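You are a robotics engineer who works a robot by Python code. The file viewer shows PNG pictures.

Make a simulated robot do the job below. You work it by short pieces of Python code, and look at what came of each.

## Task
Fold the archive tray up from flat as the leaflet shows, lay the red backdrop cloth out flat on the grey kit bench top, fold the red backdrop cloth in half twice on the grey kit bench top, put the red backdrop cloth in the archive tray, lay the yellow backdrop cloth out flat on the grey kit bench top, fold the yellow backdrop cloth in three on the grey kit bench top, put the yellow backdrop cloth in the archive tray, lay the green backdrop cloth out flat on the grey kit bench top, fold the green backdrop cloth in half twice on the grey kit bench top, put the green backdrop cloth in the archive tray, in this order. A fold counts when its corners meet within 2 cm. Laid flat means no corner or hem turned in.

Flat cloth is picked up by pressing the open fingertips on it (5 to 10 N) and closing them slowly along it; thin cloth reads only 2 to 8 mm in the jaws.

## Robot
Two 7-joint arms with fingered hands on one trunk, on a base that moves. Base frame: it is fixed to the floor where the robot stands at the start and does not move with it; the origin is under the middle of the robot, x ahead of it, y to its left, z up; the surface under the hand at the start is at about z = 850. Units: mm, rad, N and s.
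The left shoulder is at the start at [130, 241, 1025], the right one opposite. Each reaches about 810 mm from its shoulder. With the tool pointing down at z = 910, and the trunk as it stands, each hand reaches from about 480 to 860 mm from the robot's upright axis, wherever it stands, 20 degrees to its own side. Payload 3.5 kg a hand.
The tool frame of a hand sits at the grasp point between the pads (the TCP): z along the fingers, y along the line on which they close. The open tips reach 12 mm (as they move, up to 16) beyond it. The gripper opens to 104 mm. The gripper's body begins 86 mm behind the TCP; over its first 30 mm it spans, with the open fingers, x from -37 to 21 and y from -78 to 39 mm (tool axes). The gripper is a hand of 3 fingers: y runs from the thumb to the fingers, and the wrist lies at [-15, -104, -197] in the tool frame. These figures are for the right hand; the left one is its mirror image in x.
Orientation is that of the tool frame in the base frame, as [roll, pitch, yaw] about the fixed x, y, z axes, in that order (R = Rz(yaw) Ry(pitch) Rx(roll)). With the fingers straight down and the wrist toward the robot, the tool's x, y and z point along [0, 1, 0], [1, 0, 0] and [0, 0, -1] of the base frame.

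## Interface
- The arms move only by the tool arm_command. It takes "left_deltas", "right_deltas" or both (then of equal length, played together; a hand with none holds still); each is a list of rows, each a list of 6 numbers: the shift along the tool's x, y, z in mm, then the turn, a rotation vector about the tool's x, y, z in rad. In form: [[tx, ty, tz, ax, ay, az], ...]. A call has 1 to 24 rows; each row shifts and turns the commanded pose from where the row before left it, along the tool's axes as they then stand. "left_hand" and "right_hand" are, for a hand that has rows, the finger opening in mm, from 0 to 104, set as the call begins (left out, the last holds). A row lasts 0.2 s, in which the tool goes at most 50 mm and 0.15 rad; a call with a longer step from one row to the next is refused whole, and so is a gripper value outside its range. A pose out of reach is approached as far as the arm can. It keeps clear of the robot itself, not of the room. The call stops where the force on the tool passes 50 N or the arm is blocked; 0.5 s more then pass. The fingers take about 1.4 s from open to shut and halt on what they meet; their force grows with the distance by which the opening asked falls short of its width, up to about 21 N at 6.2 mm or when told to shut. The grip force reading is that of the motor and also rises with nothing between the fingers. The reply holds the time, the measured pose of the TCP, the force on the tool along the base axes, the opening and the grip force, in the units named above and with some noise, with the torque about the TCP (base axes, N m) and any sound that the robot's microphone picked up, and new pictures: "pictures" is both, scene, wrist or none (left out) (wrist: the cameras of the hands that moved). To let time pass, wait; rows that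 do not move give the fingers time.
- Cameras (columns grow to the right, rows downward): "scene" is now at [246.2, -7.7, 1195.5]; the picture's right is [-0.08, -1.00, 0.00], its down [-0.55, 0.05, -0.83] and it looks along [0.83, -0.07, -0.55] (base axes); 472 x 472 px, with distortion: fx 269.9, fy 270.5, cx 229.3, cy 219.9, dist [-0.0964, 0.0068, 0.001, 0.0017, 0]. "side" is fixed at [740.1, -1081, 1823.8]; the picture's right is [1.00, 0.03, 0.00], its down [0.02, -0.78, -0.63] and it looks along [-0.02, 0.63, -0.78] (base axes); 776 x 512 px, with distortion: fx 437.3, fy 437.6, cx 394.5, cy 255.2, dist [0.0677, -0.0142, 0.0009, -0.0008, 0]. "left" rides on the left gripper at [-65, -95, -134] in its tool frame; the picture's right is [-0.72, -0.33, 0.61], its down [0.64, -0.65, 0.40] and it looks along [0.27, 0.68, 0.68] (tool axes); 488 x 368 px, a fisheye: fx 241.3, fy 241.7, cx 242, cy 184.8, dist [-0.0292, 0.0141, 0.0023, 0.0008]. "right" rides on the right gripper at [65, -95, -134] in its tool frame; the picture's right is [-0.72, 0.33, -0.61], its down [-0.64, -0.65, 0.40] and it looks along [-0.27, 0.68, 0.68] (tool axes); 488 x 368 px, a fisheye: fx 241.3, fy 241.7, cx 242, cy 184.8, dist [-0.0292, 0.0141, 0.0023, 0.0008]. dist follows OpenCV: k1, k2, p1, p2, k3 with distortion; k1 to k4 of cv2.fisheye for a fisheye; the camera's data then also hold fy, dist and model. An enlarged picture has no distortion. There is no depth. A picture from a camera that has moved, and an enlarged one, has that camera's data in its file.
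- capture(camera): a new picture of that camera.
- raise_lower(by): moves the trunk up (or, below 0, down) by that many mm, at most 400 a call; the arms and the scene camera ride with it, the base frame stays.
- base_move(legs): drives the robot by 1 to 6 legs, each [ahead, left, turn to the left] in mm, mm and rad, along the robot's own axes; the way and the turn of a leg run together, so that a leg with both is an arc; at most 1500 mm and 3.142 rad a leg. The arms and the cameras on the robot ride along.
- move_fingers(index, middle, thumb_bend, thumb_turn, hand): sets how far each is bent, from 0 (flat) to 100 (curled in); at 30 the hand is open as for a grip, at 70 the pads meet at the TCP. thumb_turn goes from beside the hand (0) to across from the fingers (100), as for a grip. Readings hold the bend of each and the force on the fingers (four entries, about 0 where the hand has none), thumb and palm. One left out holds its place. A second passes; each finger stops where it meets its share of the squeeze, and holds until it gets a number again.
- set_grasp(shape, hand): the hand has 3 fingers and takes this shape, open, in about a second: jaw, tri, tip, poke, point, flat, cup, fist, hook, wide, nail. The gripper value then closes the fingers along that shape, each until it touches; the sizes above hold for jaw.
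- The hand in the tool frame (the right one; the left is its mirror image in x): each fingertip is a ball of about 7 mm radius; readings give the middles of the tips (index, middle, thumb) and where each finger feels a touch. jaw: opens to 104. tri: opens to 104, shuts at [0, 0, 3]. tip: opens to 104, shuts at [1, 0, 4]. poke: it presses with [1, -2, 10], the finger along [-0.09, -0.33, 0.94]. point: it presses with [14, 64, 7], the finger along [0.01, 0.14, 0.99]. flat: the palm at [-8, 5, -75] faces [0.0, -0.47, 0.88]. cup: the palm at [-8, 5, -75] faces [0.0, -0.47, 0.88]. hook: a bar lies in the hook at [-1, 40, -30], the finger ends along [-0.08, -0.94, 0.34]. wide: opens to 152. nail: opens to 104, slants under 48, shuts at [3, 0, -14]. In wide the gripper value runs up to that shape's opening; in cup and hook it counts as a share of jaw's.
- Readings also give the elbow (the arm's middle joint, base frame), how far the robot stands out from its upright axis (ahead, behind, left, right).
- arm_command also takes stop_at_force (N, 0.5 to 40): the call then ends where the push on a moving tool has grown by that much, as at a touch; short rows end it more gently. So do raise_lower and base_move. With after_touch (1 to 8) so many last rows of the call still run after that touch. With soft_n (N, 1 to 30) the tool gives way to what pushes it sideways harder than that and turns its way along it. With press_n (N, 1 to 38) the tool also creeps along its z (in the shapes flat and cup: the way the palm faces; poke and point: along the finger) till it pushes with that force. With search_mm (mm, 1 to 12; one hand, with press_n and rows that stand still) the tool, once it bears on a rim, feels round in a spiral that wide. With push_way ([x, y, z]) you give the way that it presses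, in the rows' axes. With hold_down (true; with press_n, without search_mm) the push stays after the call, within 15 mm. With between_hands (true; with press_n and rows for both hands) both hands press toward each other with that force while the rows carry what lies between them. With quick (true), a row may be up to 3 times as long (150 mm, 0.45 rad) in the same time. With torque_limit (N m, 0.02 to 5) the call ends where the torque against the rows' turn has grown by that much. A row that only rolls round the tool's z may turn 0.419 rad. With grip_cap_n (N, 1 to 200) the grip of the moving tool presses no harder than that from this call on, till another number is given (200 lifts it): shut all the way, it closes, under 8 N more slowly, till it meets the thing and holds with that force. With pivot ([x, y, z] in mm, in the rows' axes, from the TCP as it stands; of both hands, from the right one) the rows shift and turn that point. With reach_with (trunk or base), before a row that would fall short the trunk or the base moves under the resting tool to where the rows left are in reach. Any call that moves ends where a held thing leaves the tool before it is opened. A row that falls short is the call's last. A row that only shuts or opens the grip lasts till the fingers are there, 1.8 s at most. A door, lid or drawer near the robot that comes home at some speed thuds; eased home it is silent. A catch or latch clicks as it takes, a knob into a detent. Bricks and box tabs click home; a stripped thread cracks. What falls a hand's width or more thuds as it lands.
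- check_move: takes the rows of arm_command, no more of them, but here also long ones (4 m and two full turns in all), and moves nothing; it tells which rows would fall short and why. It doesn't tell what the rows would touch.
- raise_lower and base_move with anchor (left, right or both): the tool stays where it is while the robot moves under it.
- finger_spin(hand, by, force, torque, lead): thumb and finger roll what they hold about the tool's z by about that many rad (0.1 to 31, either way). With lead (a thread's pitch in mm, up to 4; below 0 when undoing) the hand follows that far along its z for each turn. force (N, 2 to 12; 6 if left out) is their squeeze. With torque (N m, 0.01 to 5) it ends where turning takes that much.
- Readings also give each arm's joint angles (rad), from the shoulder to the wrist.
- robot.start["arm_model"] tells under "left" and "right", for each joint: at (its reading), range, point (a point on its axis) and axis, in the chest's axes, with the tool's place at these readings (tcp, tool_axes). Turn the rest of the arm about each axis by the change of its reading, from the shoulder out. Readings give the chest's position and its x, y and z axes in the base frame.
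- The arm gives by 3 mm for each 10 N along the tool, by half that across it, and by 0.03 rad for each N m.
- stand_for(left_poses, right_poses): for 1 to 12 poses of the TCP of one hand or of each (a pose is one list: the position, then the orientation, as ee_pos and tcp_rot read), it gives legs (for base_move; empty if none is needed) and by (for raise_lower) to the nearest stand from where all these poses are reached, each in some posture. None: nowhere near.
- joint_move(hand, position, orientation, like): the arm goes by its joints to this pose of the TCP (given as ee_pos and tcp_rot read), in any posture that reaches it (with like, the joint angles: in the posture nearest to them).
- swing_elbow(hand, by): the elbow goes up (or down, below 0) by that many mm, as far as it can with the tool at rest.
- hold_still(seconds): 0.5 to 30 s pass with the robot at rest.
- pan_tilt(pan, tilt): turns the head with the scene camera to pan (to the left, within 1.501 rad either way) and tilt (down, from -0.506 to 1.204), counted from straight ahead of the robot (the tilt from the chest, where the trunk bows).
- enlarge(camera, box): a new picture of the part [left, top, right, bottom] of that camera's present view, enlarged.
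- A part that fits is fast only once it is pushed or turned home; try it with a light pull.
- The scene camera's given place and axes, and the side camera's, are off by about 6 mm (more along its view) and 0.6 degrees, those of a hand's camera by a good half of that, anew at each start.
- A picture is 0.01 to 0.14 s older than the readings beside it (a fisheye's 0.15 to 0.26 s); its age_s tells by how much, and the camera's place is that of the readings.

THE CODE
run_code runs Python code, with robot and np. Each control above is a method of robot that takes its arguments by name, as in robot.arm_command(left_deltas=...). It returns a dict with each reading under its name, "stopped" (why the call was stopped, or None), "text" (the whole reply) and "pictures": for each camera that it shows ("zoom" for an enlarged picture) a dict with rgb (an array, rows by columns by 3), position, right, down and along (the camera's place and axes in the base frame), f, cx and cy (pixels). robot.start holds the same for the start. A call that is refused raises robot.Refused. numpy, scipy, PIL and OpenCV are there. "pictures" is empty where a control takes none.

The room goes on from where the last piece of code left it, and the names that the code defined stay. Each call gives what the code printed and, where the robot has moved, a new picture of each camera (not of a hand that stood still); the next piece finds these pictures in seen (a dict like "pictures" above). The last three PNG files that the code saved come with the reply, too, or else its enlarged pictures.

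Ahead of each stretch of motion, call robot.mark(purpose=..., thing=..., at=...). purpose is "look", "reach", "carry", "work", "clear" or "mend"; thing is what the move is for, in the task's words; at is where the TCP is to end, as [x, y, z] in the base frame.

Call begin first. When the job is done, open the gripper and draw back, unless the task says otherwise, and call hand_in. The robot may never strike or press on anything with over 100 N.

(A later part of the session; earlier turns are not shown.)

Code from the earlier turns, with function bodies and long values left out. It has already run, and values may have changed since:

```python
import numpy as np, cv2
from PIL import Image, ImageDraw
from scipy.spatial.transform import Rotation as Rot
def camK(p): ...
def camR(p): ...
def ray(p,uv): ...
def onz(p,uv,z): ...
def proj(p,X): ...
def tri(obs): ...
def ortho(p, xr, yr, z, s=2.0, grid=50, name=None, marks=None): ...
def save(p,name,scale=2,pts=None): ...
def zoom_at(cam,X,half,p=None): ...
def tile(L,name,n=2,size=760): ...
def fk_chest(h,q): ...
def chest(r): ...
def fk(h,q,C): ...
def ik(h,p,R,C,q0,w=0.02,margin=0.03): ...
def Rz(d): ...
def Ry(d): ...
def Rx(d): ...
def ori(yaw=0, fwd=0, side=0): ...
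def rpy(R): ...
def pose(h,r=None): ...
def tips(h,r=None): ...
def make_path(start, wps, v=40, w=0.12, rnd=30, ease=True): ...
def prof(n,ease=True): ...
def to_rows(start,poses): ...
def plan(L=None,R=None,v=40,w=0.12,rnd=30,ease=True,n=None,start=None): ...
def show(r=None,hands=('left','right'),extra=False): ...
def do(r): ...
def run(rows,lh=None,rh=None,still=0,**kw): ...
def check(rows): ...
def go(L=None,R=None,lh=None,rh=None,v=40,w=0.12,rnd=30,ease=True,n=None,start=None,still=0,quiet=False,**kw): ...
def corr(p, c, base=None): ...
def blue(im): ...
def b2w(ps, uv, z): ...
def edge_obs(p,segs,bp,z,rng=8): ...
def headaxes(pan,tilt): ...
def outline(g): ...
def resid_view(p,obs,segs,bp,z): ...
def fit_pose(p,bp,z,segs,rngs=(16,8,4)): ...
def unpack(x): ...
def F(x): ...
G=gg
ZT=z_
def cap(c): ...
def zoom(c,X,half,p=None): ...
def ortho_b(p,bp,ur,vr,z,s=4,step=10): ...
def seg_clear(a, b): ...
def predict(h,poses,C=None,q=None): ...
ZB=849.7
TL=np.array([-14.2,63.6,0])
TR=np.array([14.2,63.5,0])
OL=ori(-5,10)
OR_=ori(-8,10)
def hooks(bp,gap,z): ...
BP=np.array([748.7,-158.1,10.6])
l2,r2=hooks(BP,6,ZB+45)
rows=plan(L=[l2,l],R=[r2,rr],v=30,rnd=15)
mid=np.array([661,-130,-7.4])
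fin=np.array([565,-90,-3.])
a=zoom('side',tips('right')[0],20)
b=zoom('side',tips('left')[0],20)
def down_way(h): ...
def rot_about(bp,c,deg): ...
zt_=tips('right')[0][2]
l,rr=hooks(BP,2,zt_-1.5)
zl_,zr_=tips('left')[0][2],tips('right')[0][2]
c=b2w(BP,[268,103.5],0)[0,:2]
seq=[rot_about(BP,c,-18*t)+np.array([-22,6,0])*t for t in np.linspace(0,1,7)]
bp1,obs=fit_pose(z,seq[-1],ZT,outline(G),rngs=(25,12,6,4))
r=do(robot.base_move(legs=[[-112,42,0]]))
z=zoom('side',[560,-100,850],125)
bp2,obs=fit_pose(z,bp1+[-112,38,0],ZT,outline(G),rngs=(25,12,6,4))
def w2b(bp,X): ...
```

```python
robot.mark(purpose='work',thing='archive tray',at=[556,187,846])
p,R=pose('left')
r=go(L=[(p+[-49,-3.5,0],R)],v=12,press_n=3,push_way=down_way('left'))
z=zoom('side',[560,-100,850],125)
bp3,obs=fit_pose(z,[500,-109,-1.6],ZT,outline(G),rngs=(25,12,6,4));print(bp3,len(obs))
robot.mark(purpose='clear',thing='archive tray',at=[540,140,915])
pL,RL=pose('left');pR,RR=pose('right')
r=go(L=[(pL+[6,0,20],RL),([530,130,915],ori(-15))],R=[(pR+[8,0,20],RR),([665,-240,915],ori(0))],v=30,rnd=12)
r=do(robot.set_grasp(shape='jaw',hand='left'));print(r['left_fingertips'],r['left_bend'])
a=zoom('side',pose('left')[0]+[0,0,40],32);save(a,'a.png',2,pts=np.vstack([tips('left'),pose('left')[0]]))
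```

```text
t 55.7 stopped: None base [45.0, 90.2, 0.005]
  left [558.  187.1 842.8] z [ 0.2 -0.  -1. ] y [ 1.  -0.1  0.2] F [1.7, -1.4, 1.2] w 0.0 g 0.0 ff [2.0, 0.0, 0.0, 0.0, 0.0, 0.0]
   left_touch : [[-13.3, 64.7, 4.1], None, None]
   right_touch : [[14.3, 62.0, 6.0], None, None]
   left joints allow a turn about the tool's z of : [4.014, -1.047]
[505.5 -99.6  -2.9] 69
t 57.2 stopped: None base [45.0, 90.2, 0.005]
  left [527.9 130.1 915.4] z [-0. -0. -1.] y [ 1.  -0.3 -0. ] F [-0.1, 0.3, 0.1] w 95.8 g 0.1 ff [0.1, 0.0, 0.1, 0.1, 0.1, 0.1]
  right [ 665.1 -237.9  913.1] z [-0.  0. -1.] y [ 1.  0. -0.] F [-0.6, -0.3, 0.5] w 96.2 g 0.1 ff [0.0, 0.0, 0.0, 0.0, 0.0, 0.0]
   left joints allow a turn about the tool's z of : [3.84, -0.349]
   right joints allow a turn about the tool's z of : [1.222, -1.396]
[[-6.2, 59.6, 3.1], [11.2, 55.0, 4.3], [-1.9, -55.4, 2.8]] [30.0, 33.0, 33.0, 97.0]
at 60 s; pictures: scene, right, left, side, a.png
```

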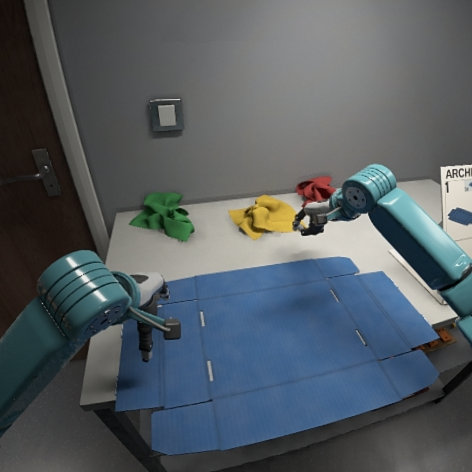

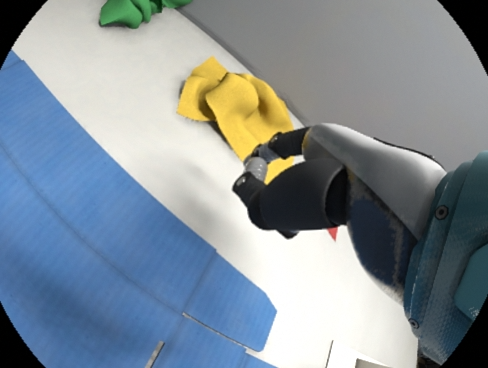

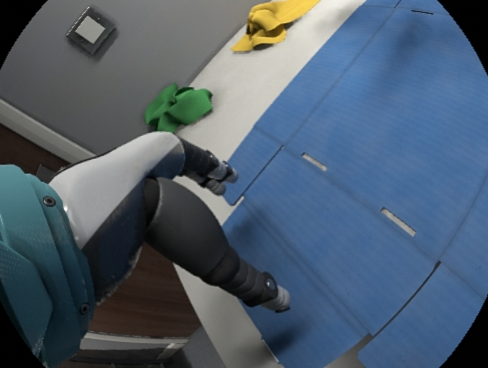

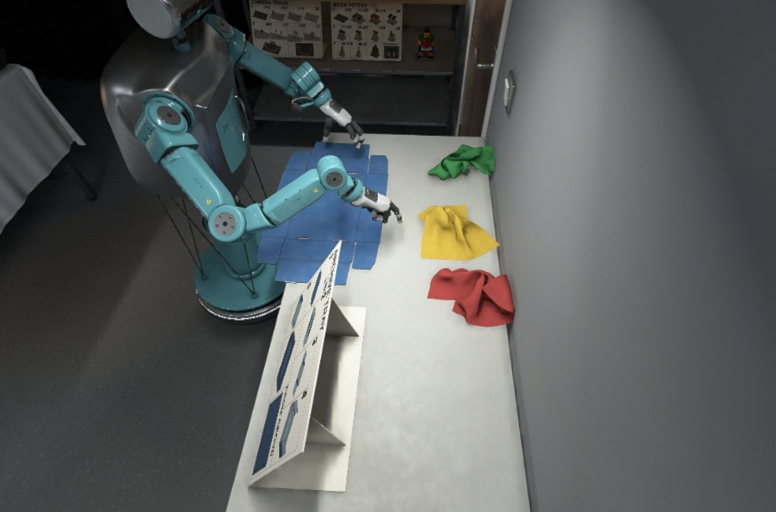

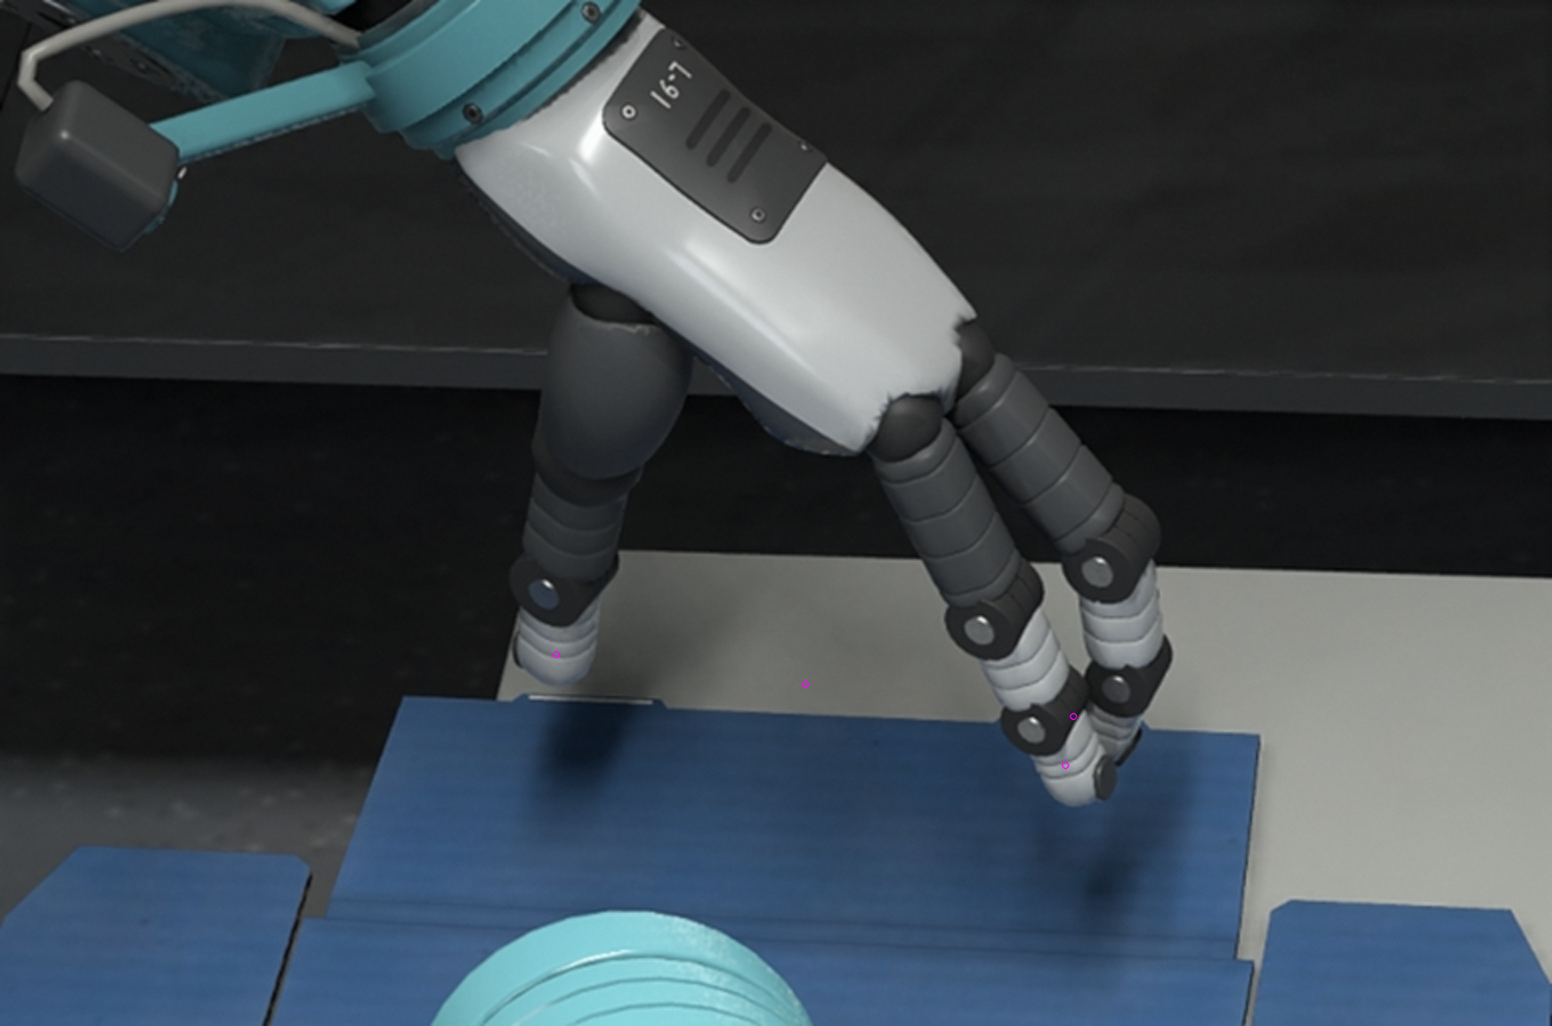

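```python
BP=bp3
robot.mark(purpose='reach',thing='archive tray',at=[458,-42,866])
r=do(robot.set_grasp(shape='hook',hand='right'));print(r['right_fingertips'],r['right_bend'])
RLs=ori(-48,5.2);TH=np.array([0.5,-58.7,2.0])
th=b2w(BP,[94,-91.5],852.7+7+4)[0]
pl_=th-RLs@TH;print(pl_)
rows=plan(L=[(pl_+[5,15,25],RLs),(pl_,RLs)],v=35,rnd=15);print(check(rows))
r=run(rows);show(extra=True);print(w2b(BP,tips('left')));print(r['right_fingertips'],r['right_bend'])
robot.mark(purpose='work',thing='archive tray',at=(pl_-[0,0,7]).tolist())
r=run({'left':[[0]*6]*7},press_n=8,push_way=down_way('left'));show(hands=['left'],extra=True)
a=zoom('side',pose('right')[0]+[0,0,20],32);save(a,'a.png',2,pts=np.vstack([tips('right'),pose('right')[0]]))
```

```text
[[8.0, 34.4, -15.8], [-11.0, 39.6, -7.7], [47.8, 50.0, -42.5]] [56.0, 49.0, 75.0, 16.0]
[457.5 -44.7 871. ]
every row is in reach
left fingertips at the last pose, as now bent (base frame): [[494.0, -92.0, 871.0], [506.0, -81.0, 870.0], [419.0, -1.0, 862.0]]
t 64.9 stopped: None base [45.0, 90.2, 0.005]
  left [459.8 -46.  868. ] z [ 0.1 -0.1 -1. ] y [ 0.7 -0.7  0.1] F [0.2, -0.2, -0.6] w 96.5 g 0.1 ff [0.1, 0.0, 0.1, 0.0, 0.0, 0.0]
    q [1.014, 0.026, -1.227, 1.857, 0.431, -1.415, 0.646] elbow [359.9, 315.8, 956.4] tips [[495.4, -94.2, 870.2], [507.6, -82.2, 869.4], [420.8, -3.0, 859.8]]
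  right [ 665.7 -240.4  912.8] z [-0.  0. -1.] y [ 1.  0. -0.] F [-0.4, -0.9, -0.6] w 40.0 g 0.1 ff [0.0, 0.0, 0.0, 0.0, 0.0, 0.0]
    q [0.991, 0.738, -0.513, 1.581, 0.74, -1.403, 0.384] elbow [314.2, -339.6, 1009.5] tips [[700.0, -232.4, 929.6], [702.8, -251.7, 923.0], [714.7, -190.8, 955.4]]
   left joints allow a turn about the tool's z of : [2.094, -1.047]
[[  4.9 -10.3]
 [ 17.5   1.3]
 [ 92.2 -89.4]]
[[7.9, 34.3, -16.9], [-11.4, 37.0, -10.3], [49.5, 49.0, -42.7]] [59.0, 53.0, 75.0, 13.0]
t 67.2 stopped: None base [45.0, 90.2, 0.005]
  left [458.4 -44.4 863.6] z [ 0.1 -0.1 -1. ] y [ 0.7 -0.7  0.1] F [-1.7, 1.1, 8.8] w 93.9 g 0.0 ff [0.0, 1.0, 0.1, 0.1, 7.9, 0.0]
    q [1.011, 0.026, -1.229, 1.848, 0.433, -1.41, 0.642] elbow [356.4, 317.9, 954.8] tips [[494.0, -92.7, 865.4], [507.1, -81.1, 864.9], [417.3, -0.7, 857.5]]
   left_mean force : [-0.11, -0.01, 6.25]
   left_touch : [None, [14.6, 62.8, 11.8], [2.8, -64.8, 7.3]]
   right_mean force : [0.1, -0.03, -0.09]
   left joints allow a turn about the tool's z of : [2.094, -1.047]
at 69 s; pictures: scene, right, left, side, a.png
```

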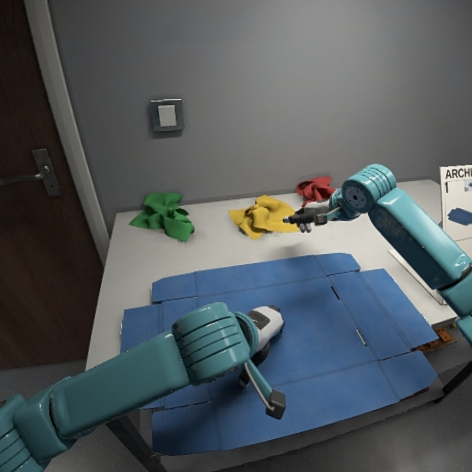

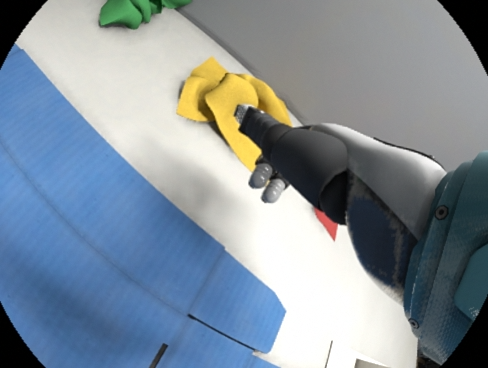

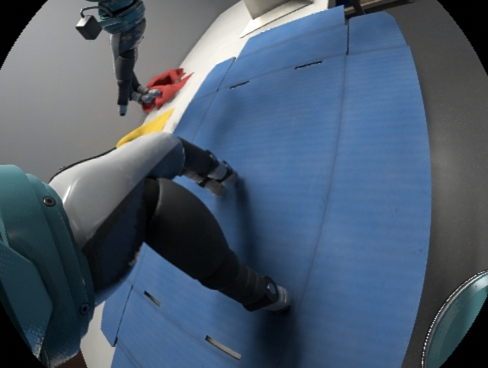

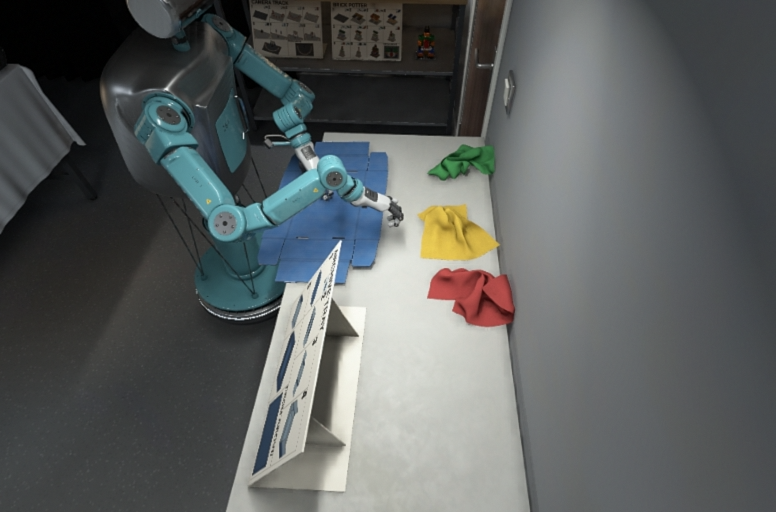

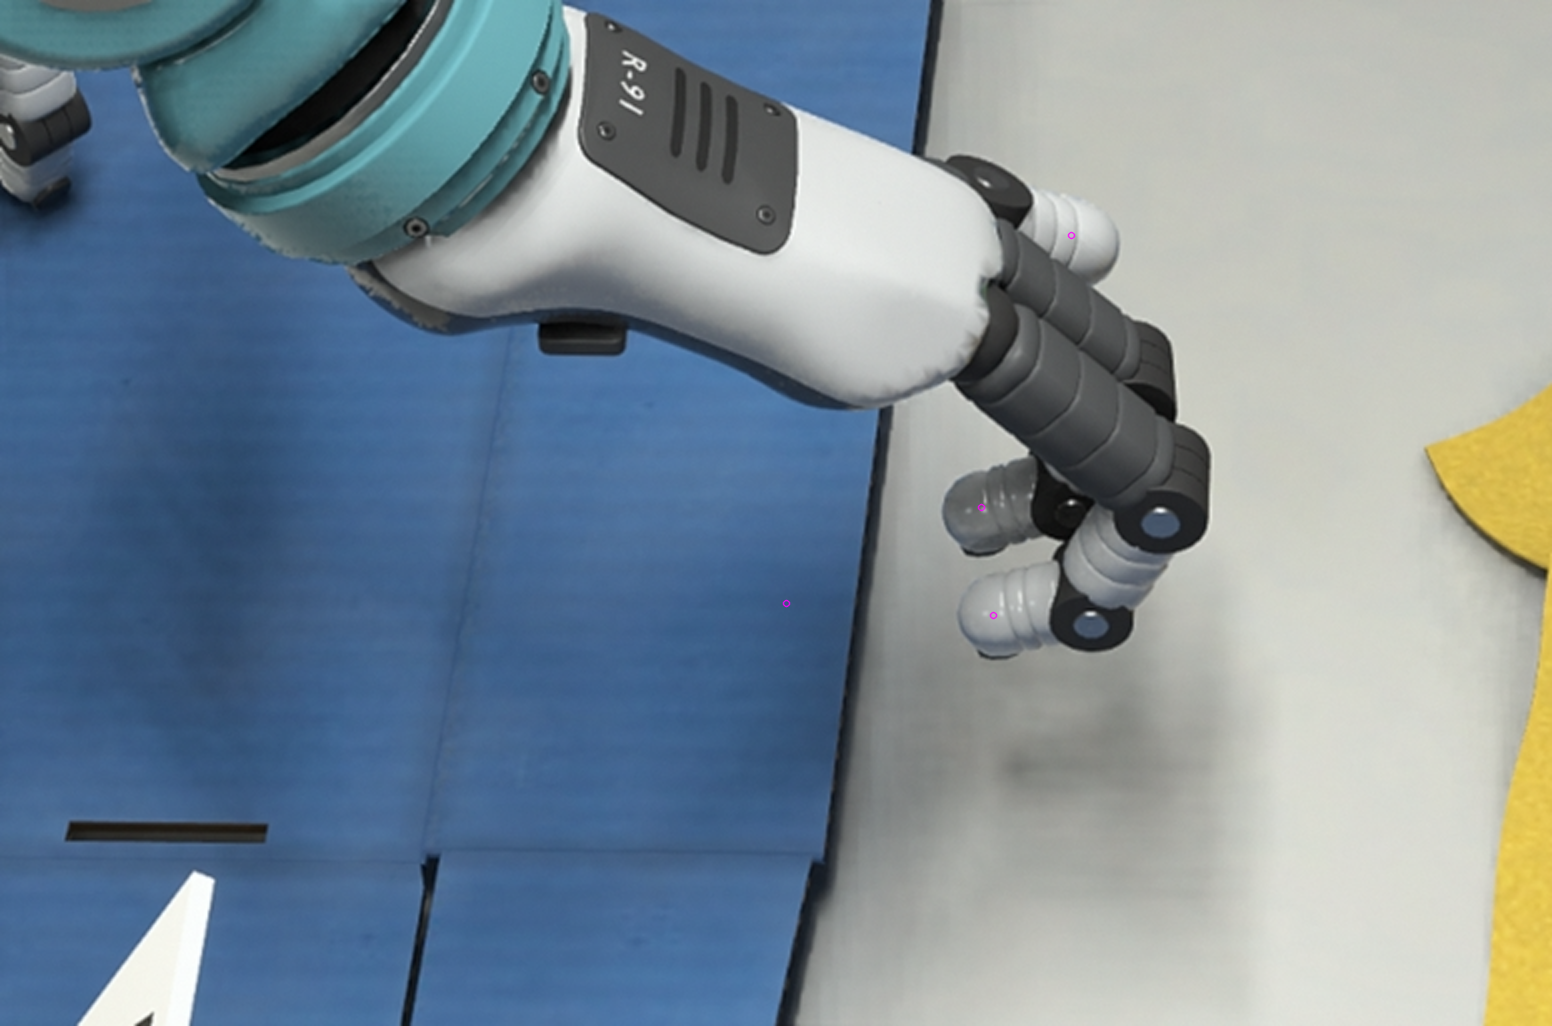

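```python
def about(pose_,P,axis,deg):
    Q=Rot.from_rotvec(np.array(axis,float)/np.linalg.norm(axis)*np.radians(deg)).as_matrix()
    return np.array(P)+Q@(pose_[0]-np.array(P)),Q@pose_[1]
edgeP=np.array([436.8,0,849.7]);edgeA=np.array([0.027,1,0])
HK=np.array([7.9,34.3,-16.9]);RH=ori(BP[2])
def hookpose(u,v,z): return b2w(BP,[u,v],z)[0]-RH@HK,RH
robot.mark(purpose='reach',thing='archive tray',at=hookpose(-85,163,866.5)[0].tolist())
r=go(L=[about(pose('left'),edgeP,edgeA,-3.5)],R=[hookpose(-85,194,880),hookpose(-85,190,867)],v=20,rnd=8)
print(tips('right'),tips('left'))
a=zoom('side',[660,-230,865],25);b=zoom('right',[670,-200,865],70)
pts=[b2w(BP,[-150,174.4],852.7+h)[0]-[h*0.09,0,0] for h in (0,10,20,30,40)]
save(a,'a.png',1.5,pts=pts);save(b,'b.png',1.5,pts=pts)
```

```text
t 71.3 stopped: None base [45.0, 90.2, 0.005]
  left [457.2 -44.3 866.3] z [ 0.1 -0.1 -1. ] y [ 0.7 -0.7  0.1] F [-2.0, 2.1, 8.9] w 93.9 g 0.0 ff [0.0, 0.9, 0.0, 0.0, 7.9, 0.0]
  right [ 654.2 -201.6  850.9] z [-0.  0. -1.] y [ 1.  -0.1 -0. ] F [1.2, 0.3, -0.1] w 40.0 g 0.1 ff [0.0, 0.0, 0.1, 0.1, 0.0, 0.0]
   left_touch : [None, [15.0, 62.0, 10.3], [3.1, -63.7, 6.6]]
   left joints allow a turn about the tool's z of : [2.269, -1.047]
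   right joints allow a turn about the tool's z of : [1.396, -1.571]
[[ 688.9 -195.6  867.7]
 [ 690.6 -215.   861.1]
 [ 705.9 -154.8  893.4]] [[492.4 -92.8 870. ]
 [505.  -81.1 870.1]
 [416.7  -1.5 858.6]]
at 74 s; pictures: scene, right, side, a.png, b.png
```

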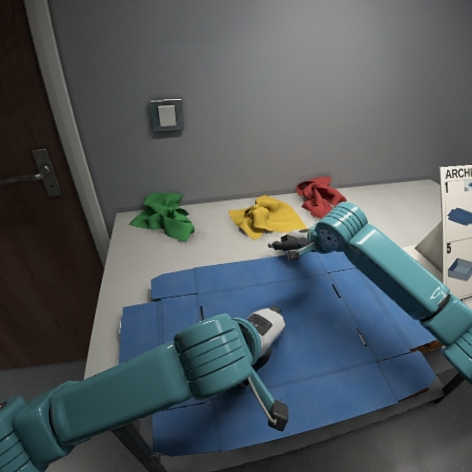

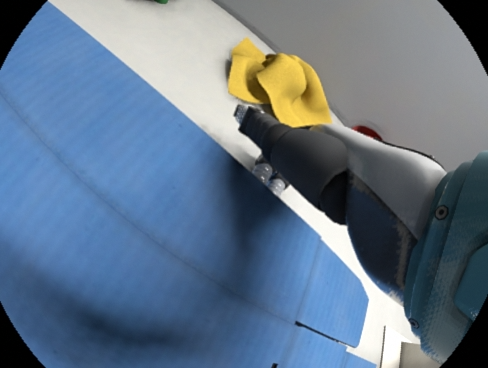

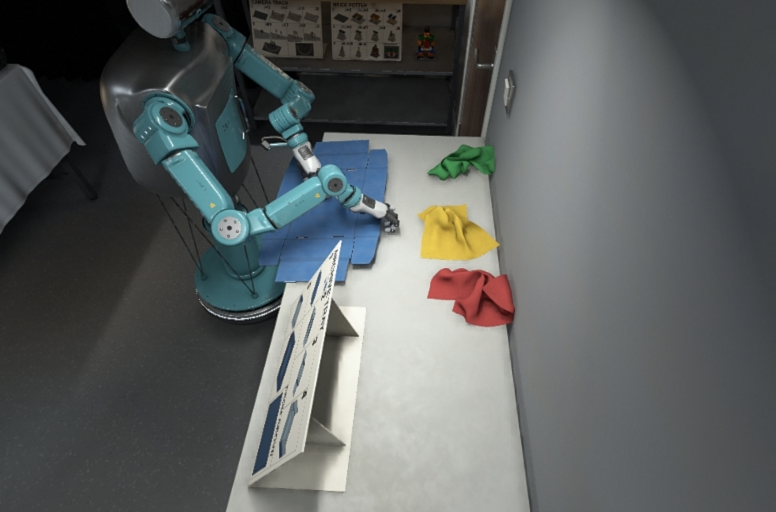

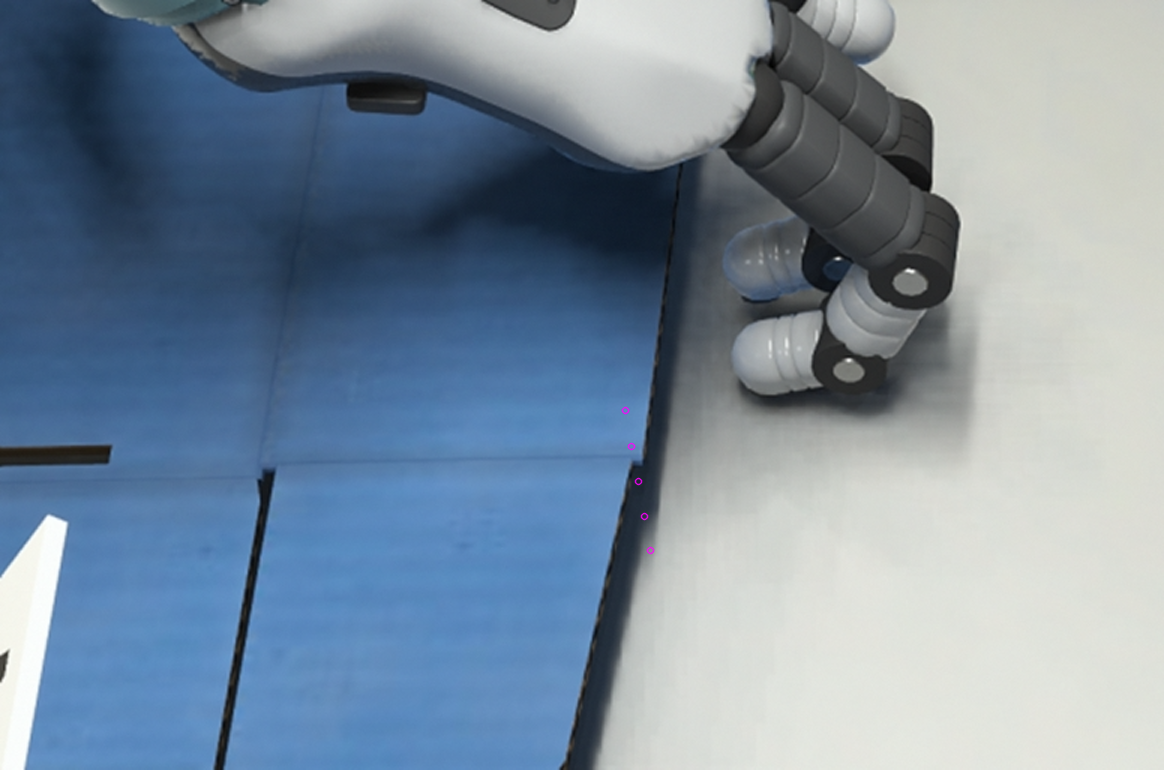

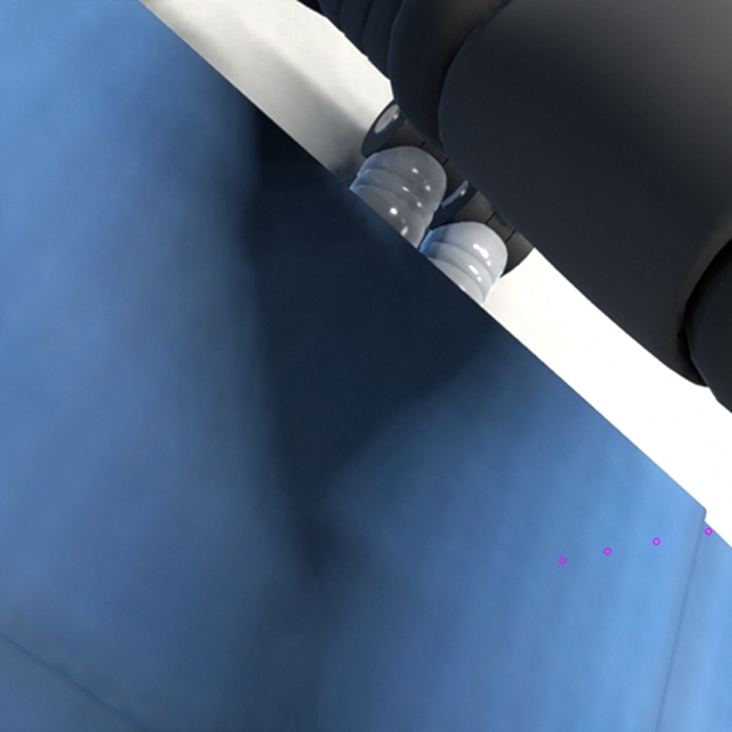

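```python
robot.mark(purpose='reach',thing='archive tray',at=hookpose(-85,163,866.5)[0].tolist())
r=go(R=[hookpose(-85,162,866.5)],v=12);print(tips('right'))
RLh=ori(BP[2]-88,1.3)
ph=b2w(BP,[66,0],873)[0]
robot.mark(purpose='work',thing='archive tray',at=(ph-[0,0,10]).tolist())
p,R=pose('left')
rows=plan(L=[(p+[3,0,16],R),(ph+[0,0,10],RLh),(ph,RLh)],v=25,rnd=8);print(check(rows))
r=run(rows,lh=90);show(hands=['left'],extra=True)
r=run({'left':[[0]*6]*7},press_n=15,hold_down=True);show(extra=True)
a=zoom('side',[600,-200,865],45);save(a,'a.png',1.8,pts=b2w(BP,[[-150,101.5],[-150,-101.5],[-304,97],[150,101.5]],852.7))
```

```text
t 76.0 stopped: None base [45.0, 90.2, 0.005]
  right [ 629.1 -197.3  848.3] z [ 0. -0. -1.] y [ 1.  -0.1  0. ] F [0.5, 0.0, 0.0] w 40.0 g 0.0 ff [0.0, 0.0, 0.1, 0.0, 0.0, 0.0]
   left_touch : [None, [16.3, 61.7, 10.8], [1.9, -65.0, 7.5]]
   right joints allow a turn about the tool's z of : [1.047, -1.92]
[[ 663.7 -191.2  865.2]
 [ 665.4 -210.6  858.7]
 [ 680.6 -150.4  891. ]]
every row is in reach
left fingertips at the last pose, as now bent (base frame): [[504.0, -93.0, 867.0], [521.0, -93.0, 866.0], [511.0, 25.0, 866.0]]
t 78.9 stopped: None base [45.0, 90.2, 0.005]
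  left [509.3 -34.6 869.3] z [ 0. -0. -1.] y [-0. -1.  0.] F [-0.1, -0.5, 3.2] w 88.7 g 0.1 ff [0.0, 1.1, 0.0, 0.0, 2.9, 0.0]
    q [1.222, 0.038, -1.147, 1.396, 1.239, -1.196, -0.436] elbow [394.3, 318.3, 1009.8] tips [[503.5, -86.4, 866.9], [519.7, -87.3, 867.6], [509.7, 18.6, 863.6]]
   left_touch : [None, [15.0, 53.9, 11.0], [2.8, -56.5, 8.6]]
   right_touch : [[8.8, 43.0, -26.6], [-6.3, 32.8, -3.2], None]
   left joints allow a turn about the tool's z of : [0.873, -2.269]
t 80.8 stopped: None base [45.0, 90.2, 0.005]
  left [510.2 -34.9 864.5] z [ 0. -0. -1.] y [-0. -1.  0.] F [-1.8, 2.1, 13.9] w 86.9 g 0.0 ff [0.0, 5.3, 0.0, 0.1, 8.4, 0.0]
    q [1.216, 0.031, -1.15, 1.381, 1.237, -1.19, -0.45] elbow [393.4, 314.3, 1006.4] tips [[504.1, -86.6, 861.9], [520.4, -87.6, 862.7], [510.4, 19.9, 860.8]]
  right [ 628.6 -197.1  847.9] z [-0. -0. -1.] y [ 1.  -0.1 -0. ] F [1.2, -0.4, -2.4] w 39.9 g 0.0 ff [4.6, 1.9, 0.0, 0.0, 0.0, 0.0]
    q [0.791, 0.712, -0.555, 1.758, 0.56, -1.37, 0.604] elbow [284.7, -333.8, 972.9] tips [[662.1, -191.1, 863.7], [664.4, -209.4, 857.5], [680.4, -150.3, 890.4]]
   left_mean force : [-1.11, 0.7, 11.23]
   left_still pressing with : 15
   left_touch : [None, [11.8, 53.3, 12.5], [-3.6, -60.6, 8.9]]
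   right_mean force : [1.05, -1.1, -2.26]
   right_touch : [[9.8, 42.3, -24.8], [-10.7, 33.4, -2.9], None]
   left joints allow a turn about the tool's z of : [0.873, -2.269]
at 81 s; pictures: scene, right, left, side, a.png
```

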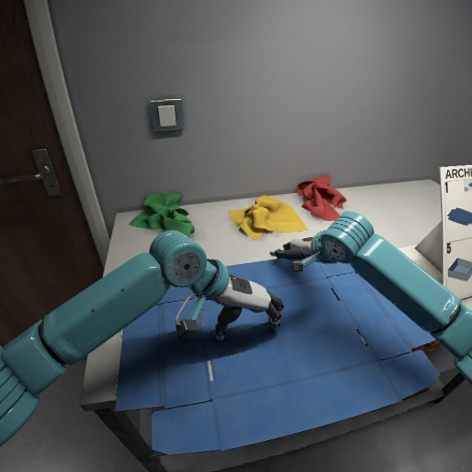

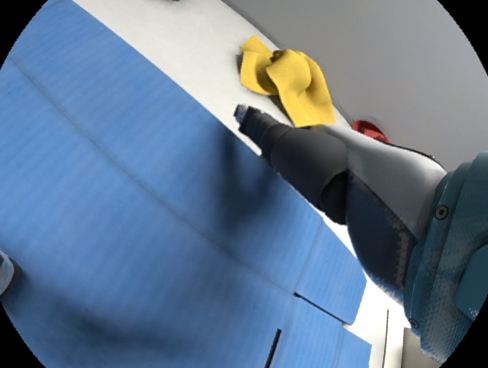

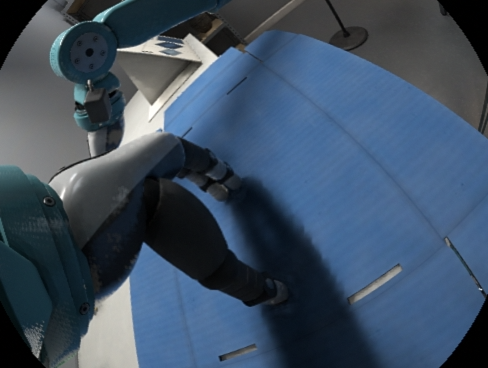

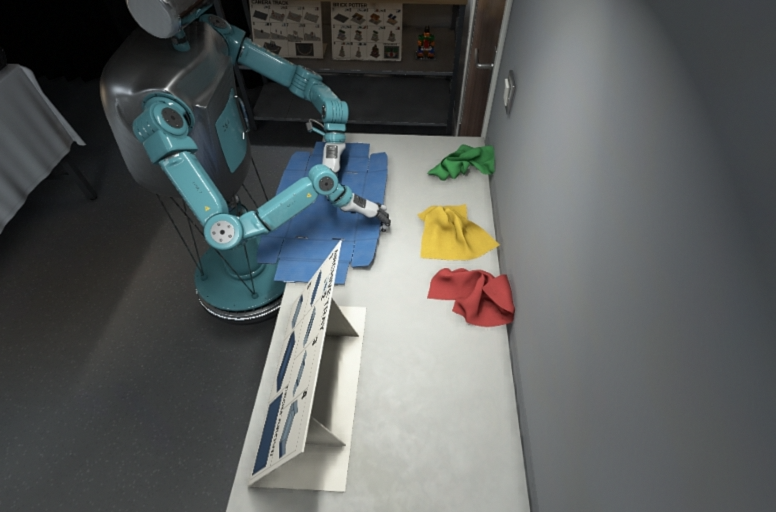

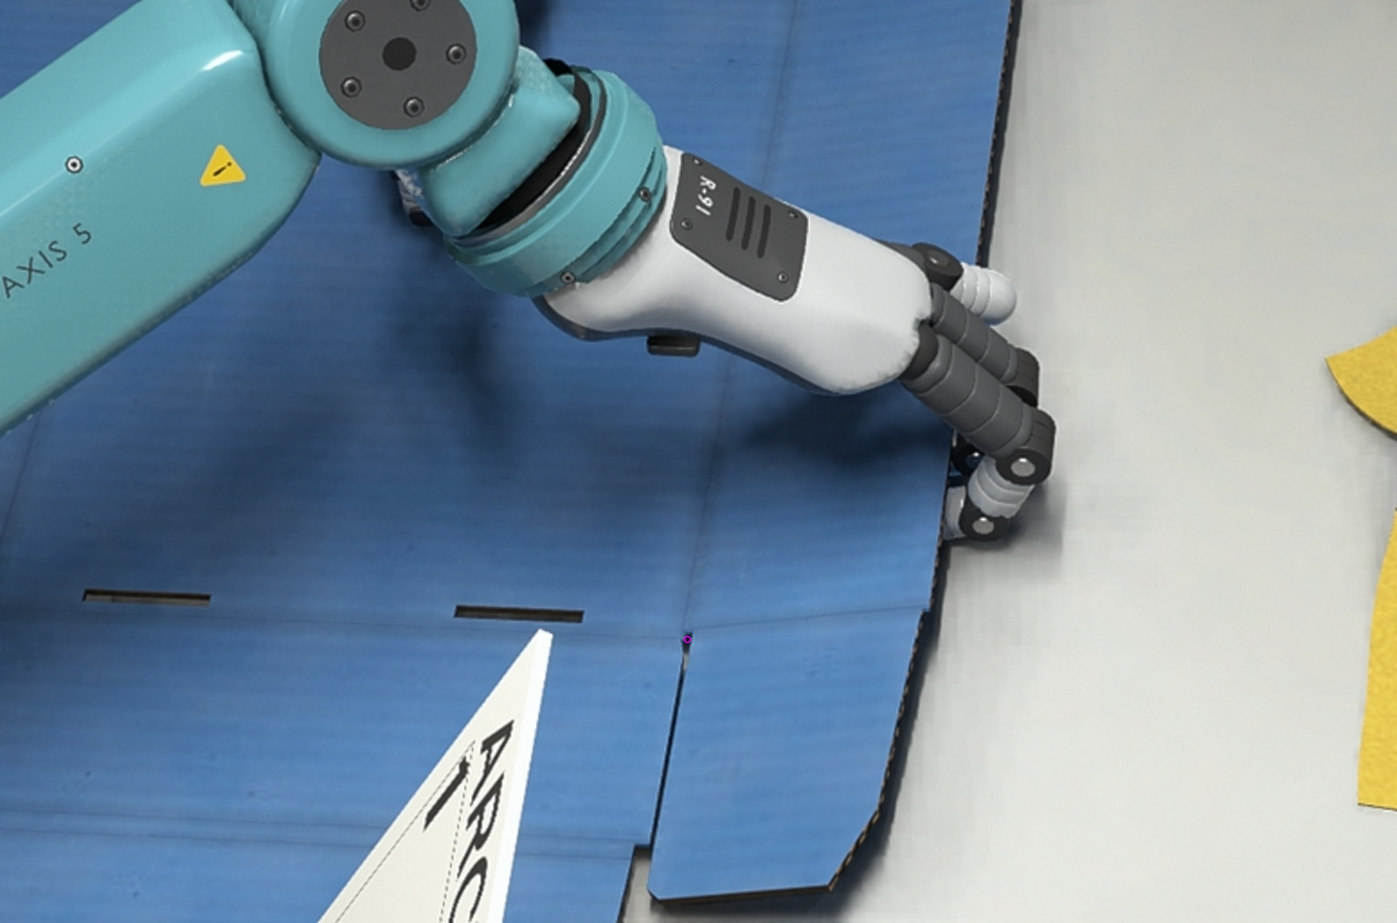

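```python
robot.mark(purpose='work',thing='archive tray',at=hookpose(-85,85,910)[0].tolist())
r=run({'left':[[0]*6]*3},press_n=24,hold_down=True);show(hands=['left'])
def farpt(th,rr=62,off=8.5):
    t=np.radians(th);return hookpose(-85,101.5+rr*np.cos(t)+off*np.sin(t),851.2+rr*np.sin(t)-off*np.cos(t))
r=go(R=[farpt(t) for t in range(28,91,7)],v=9,rnd=3);print(tips('right')[0],w2b(BP,tips('right')[0]),r['right_fingertips'])
a=zoom('side',[600,-200,865],45);save(a,'a.png',1.8,pts=np.vstack([b2w(BP,[[-150,101.5],[-150,-101.5],[-304,97],[150,101.5]],852.7),b2w(BP,[[-150,101.5]],924)]))
```

```text
t 82.0 stopped: None base [45.0, 90.2, 0.005]
  left [511.2 -37.  864.5] z [ 0. -0. -1.] y [-0. -1.  0.] F [-0.6, 3.1, 22.5] w 90.0 g 0.1 ff [0.1, 6.7, 0.0, 0.0, 15.4, 0.1]
   left_mean force : [-1.08, 2.08, 20.0]
   left_still pressing with : 24
   left_touch : [None, [8.1, 53.1, 12.1], [-3.0, -61.0, 8.6]]
   right_mean force : [0.41, -0.01, -3.53]
   right_touch : [[9.2, 41.9, -24.7], [-8.5, 32.9, -2.7], None]
   left joints allow a turn about the tool's z of : [0.873, -2.269]
t 84.5 stopped: None base [45.0, 90.2, 0.005]
  right [ 584.1 -198.4  897.2] z [ 0.  0. -1.] y [ 1.  -0.1  0. ] F [3.9, -1.7, -3.1] w 39.9 g 0.1 ff [4.9, 0.0, 0.0, 0.1, 0.1, 0.1]
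   left_still pressing with : 24
   left_touch : [None, [7.6, 55.8, 11.2], [-2.8, -60.0, 8.4]]
   right_touch : [[7.9, 29.2, -18.2], None, None]
   right joints allow a turn about the tool's z of : [2.269, -3.491]
[ 617.5 -191.4  914.3] [[-86.  116.6]] [[8.7, 33.2, -16.8], [-11.3, 36.5, -9.6], [49.5, 49.0, -42.7]]
at 85 s; pictures: scene, right, left, side, a.png
```

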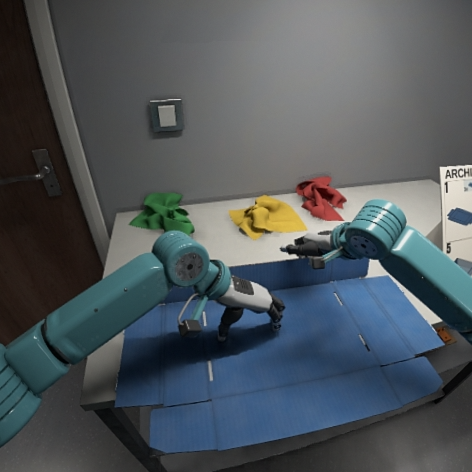

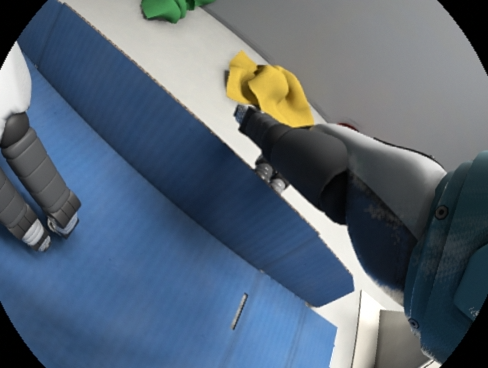

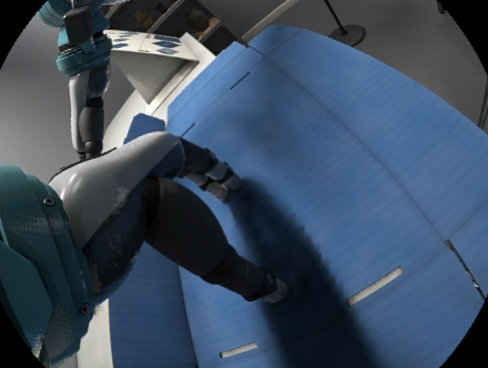

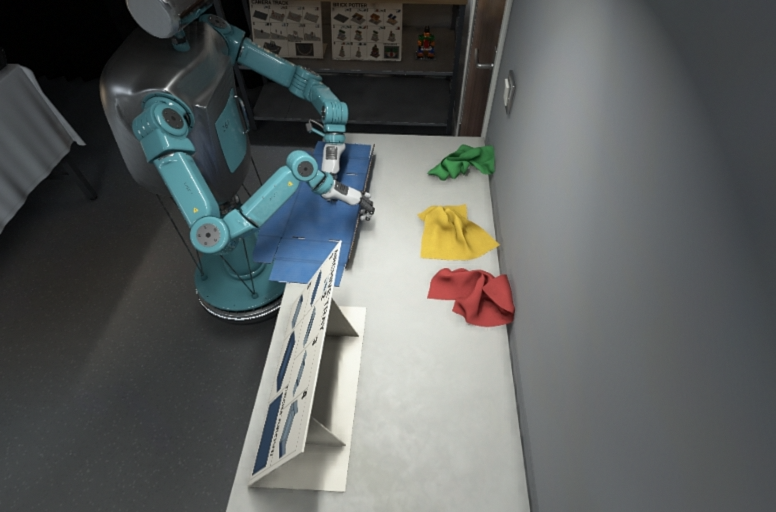

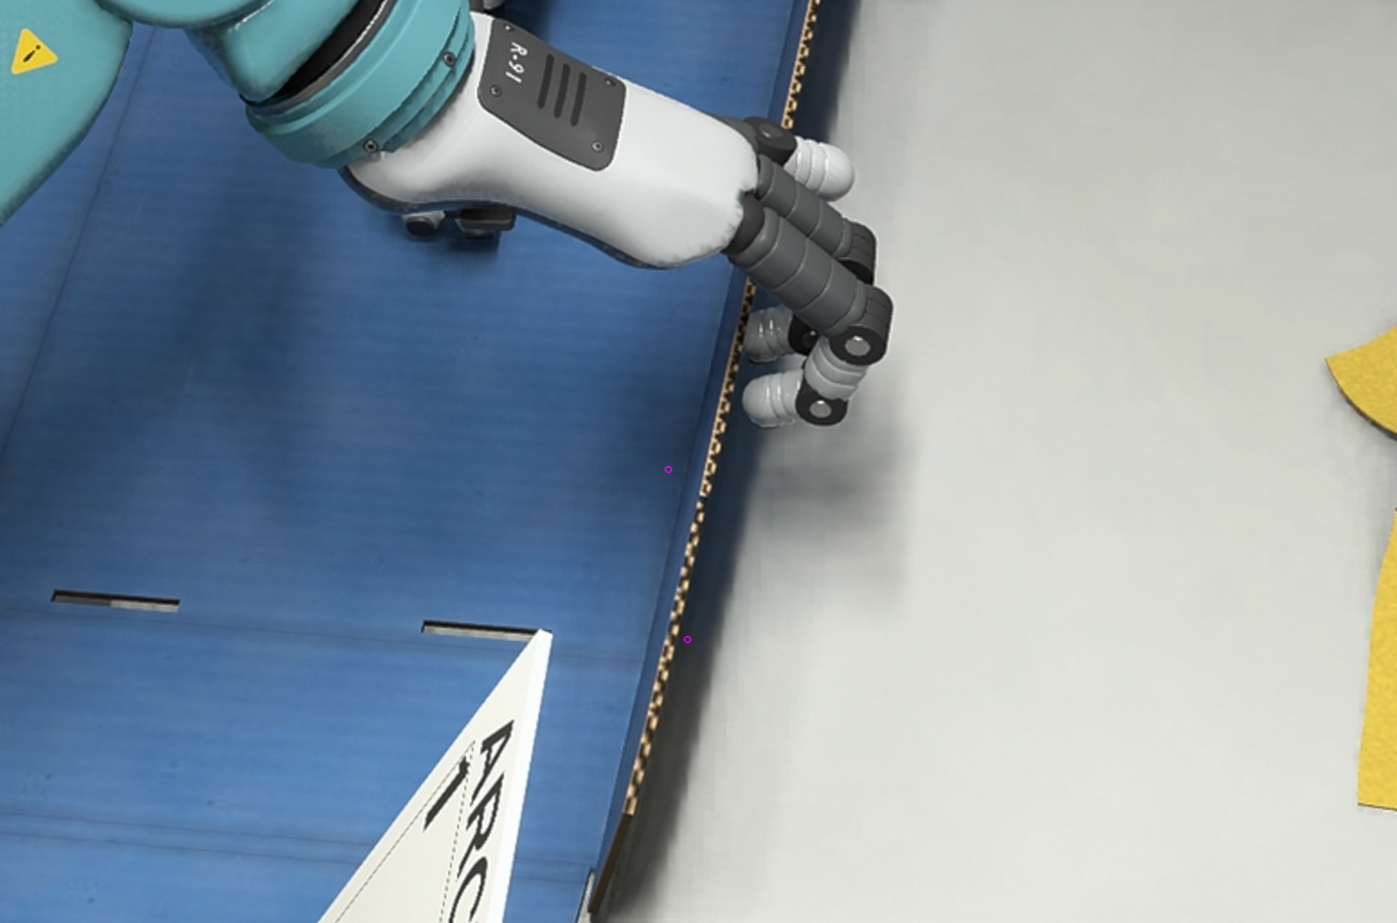

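```python
box=r'''
ZH=851.2
def bframe(bp):
    t=np.radians(bp[2]);return np.array([bp[0],bp[1],ZH]),np.array([-np.sin(t),np.cos(t),0]),np.array([np.cos(t),np.sin(t),0]),np.array([0,0,1.])
def panels(bp,A):
    # A: dict of angles (deg): far, near, efl, efr, enl, enr, wl, wr (end walls), il, ir (inner wall, total over both rim creases)
    O,eu,ev,ez=bframe(bp);P={}
    c=lambda k:np.cos(np.radians(A.get(k,0)));s=lambda k:np.sin(np.radians(A.get(k,0)))
    P['floor']=[O+eu*u+ev*v for u,v in [(153,101.5),(-153,101.5),(-153,-101.5),(153,-101.5)]]
    for nm,sv in (('far',1),('near',-1)):
        d=sv*ev*c(nm)+ez*s(nm);n=-sv*ev*s(nm)+ez*c(nm);B=O+sv*101.5*ev
        P[nm]=[B+150*eu,B+150*eu+73*d,B-150*eu+73*d,B-150*eu]
        for sd,su in (('l',1),('r',-1)):
            k='e'+nm[0]+sd;e=su*eu*c(k)+n*s(k);E=B+su*150*eu
            P[k]=[E+a*e+b*d for a,b in [(0,3.3),(0,71),(73,66),(97,55.5),(97,7.5),(93.5,3.3)]]
    for sd,su in (('l',1),('r',-1)):
        a=np.radians(A.get('w'+sd,0));i=np.radians(A.get('i'+sd,0));D=lambda t:su*eu*np.cos(t)+ez*np.sin(t)
        B=O+su*153*eu;T=B+73.5*D(a);T2=T+6.5*D(a+i/2);E=T2+71.3*D(a+i)
        P['w'+sd]=[B+103*ev,T+103*ev,T-103*ev,B-103*ev]
        P['i'+sd]=[T2+98.5*ev,E+96*ev,E-96*ev,T2-98.5*ev]
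        for sv in (1,-1): P['s'+sd+str(sv)]=[O+ez*1.5+su*u*eu+sv*v*ev for u,v in [(144.5,35.5),(149.3,35.5),(149.3,72),(144.5,72)]]
    return {k:np.array(v) for k,v in P.items()}
def wire(p,bp,A,scale=1.8,name=None):
    im=cv2.resize(np.ascontiguousarray(p['rgb']),None,fx=scale,fy=scale,interpolation=cv2.INTER_CUBIC);ov=im.copy()
    for k,V in panels(bp,A).items():
        for a,b in zip(V,np.roll(V,-1,0)):
            uv=(proj(p,a+(b-a)*np.linspace(0,1,8)[:,None])+.5)*scale-.5
            if np.abs(uv).max()<6000: cv2.polylines(ov,[np.round(uv*8).astype(np.int32)],False,(255,0,255),1,cv2.LINE_AA,3)
    im=cv2.addWeighted(im,0.35,ov,0.65,0)
    if name: Image.fromarray(im).save(name)
    return im
def segs_of(which):
    out=[]
    for i,sg in enumerate(outline(G)):
        k=i%7;q=i//7;su=[1,1,-1,-1][q];sv=[1,-1,1,-1][q]
        nm=('far' if sv>0 else 'near') if k<4 else ('l' if su>0 else 'r')
        if nm in which: out.append(sg)
    return out
'''
open('box.py','w').write(box);exec(box)
z=zoom('side',[520,-100,850],110);z2=zoom('scene',[480,-80,850],190)
for zz in (z,z2):
    b,obs=fit_pose(zz,BP+[-5,0,-2.5],852.7,segs_of(['near','l','r']),rngs=(16,8,4));print(b,len(obs))
BP=b
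t=w2b(BP,tips('right')[0])[0];h=tips('right')[0][2]-ZH
th=np.degrees(np.arctan2(h,t[1]-101.5)+np.arcsin(6.5/np.hypot(h,t[1]-101.5)));print(t,h,th)
A={'far':th}
wire(a,BP,A,name='a.png');wire(z2,BP,A,2.2,name='b.png')
```

```text
[ 491.  -101.8   -6.3] 16
[ 499.8 -101.    -4.7] 55
[-80.5 124.7] 63.12793865050821 75.34265623917594
at 85 s; pictures: a.png, b.png
```

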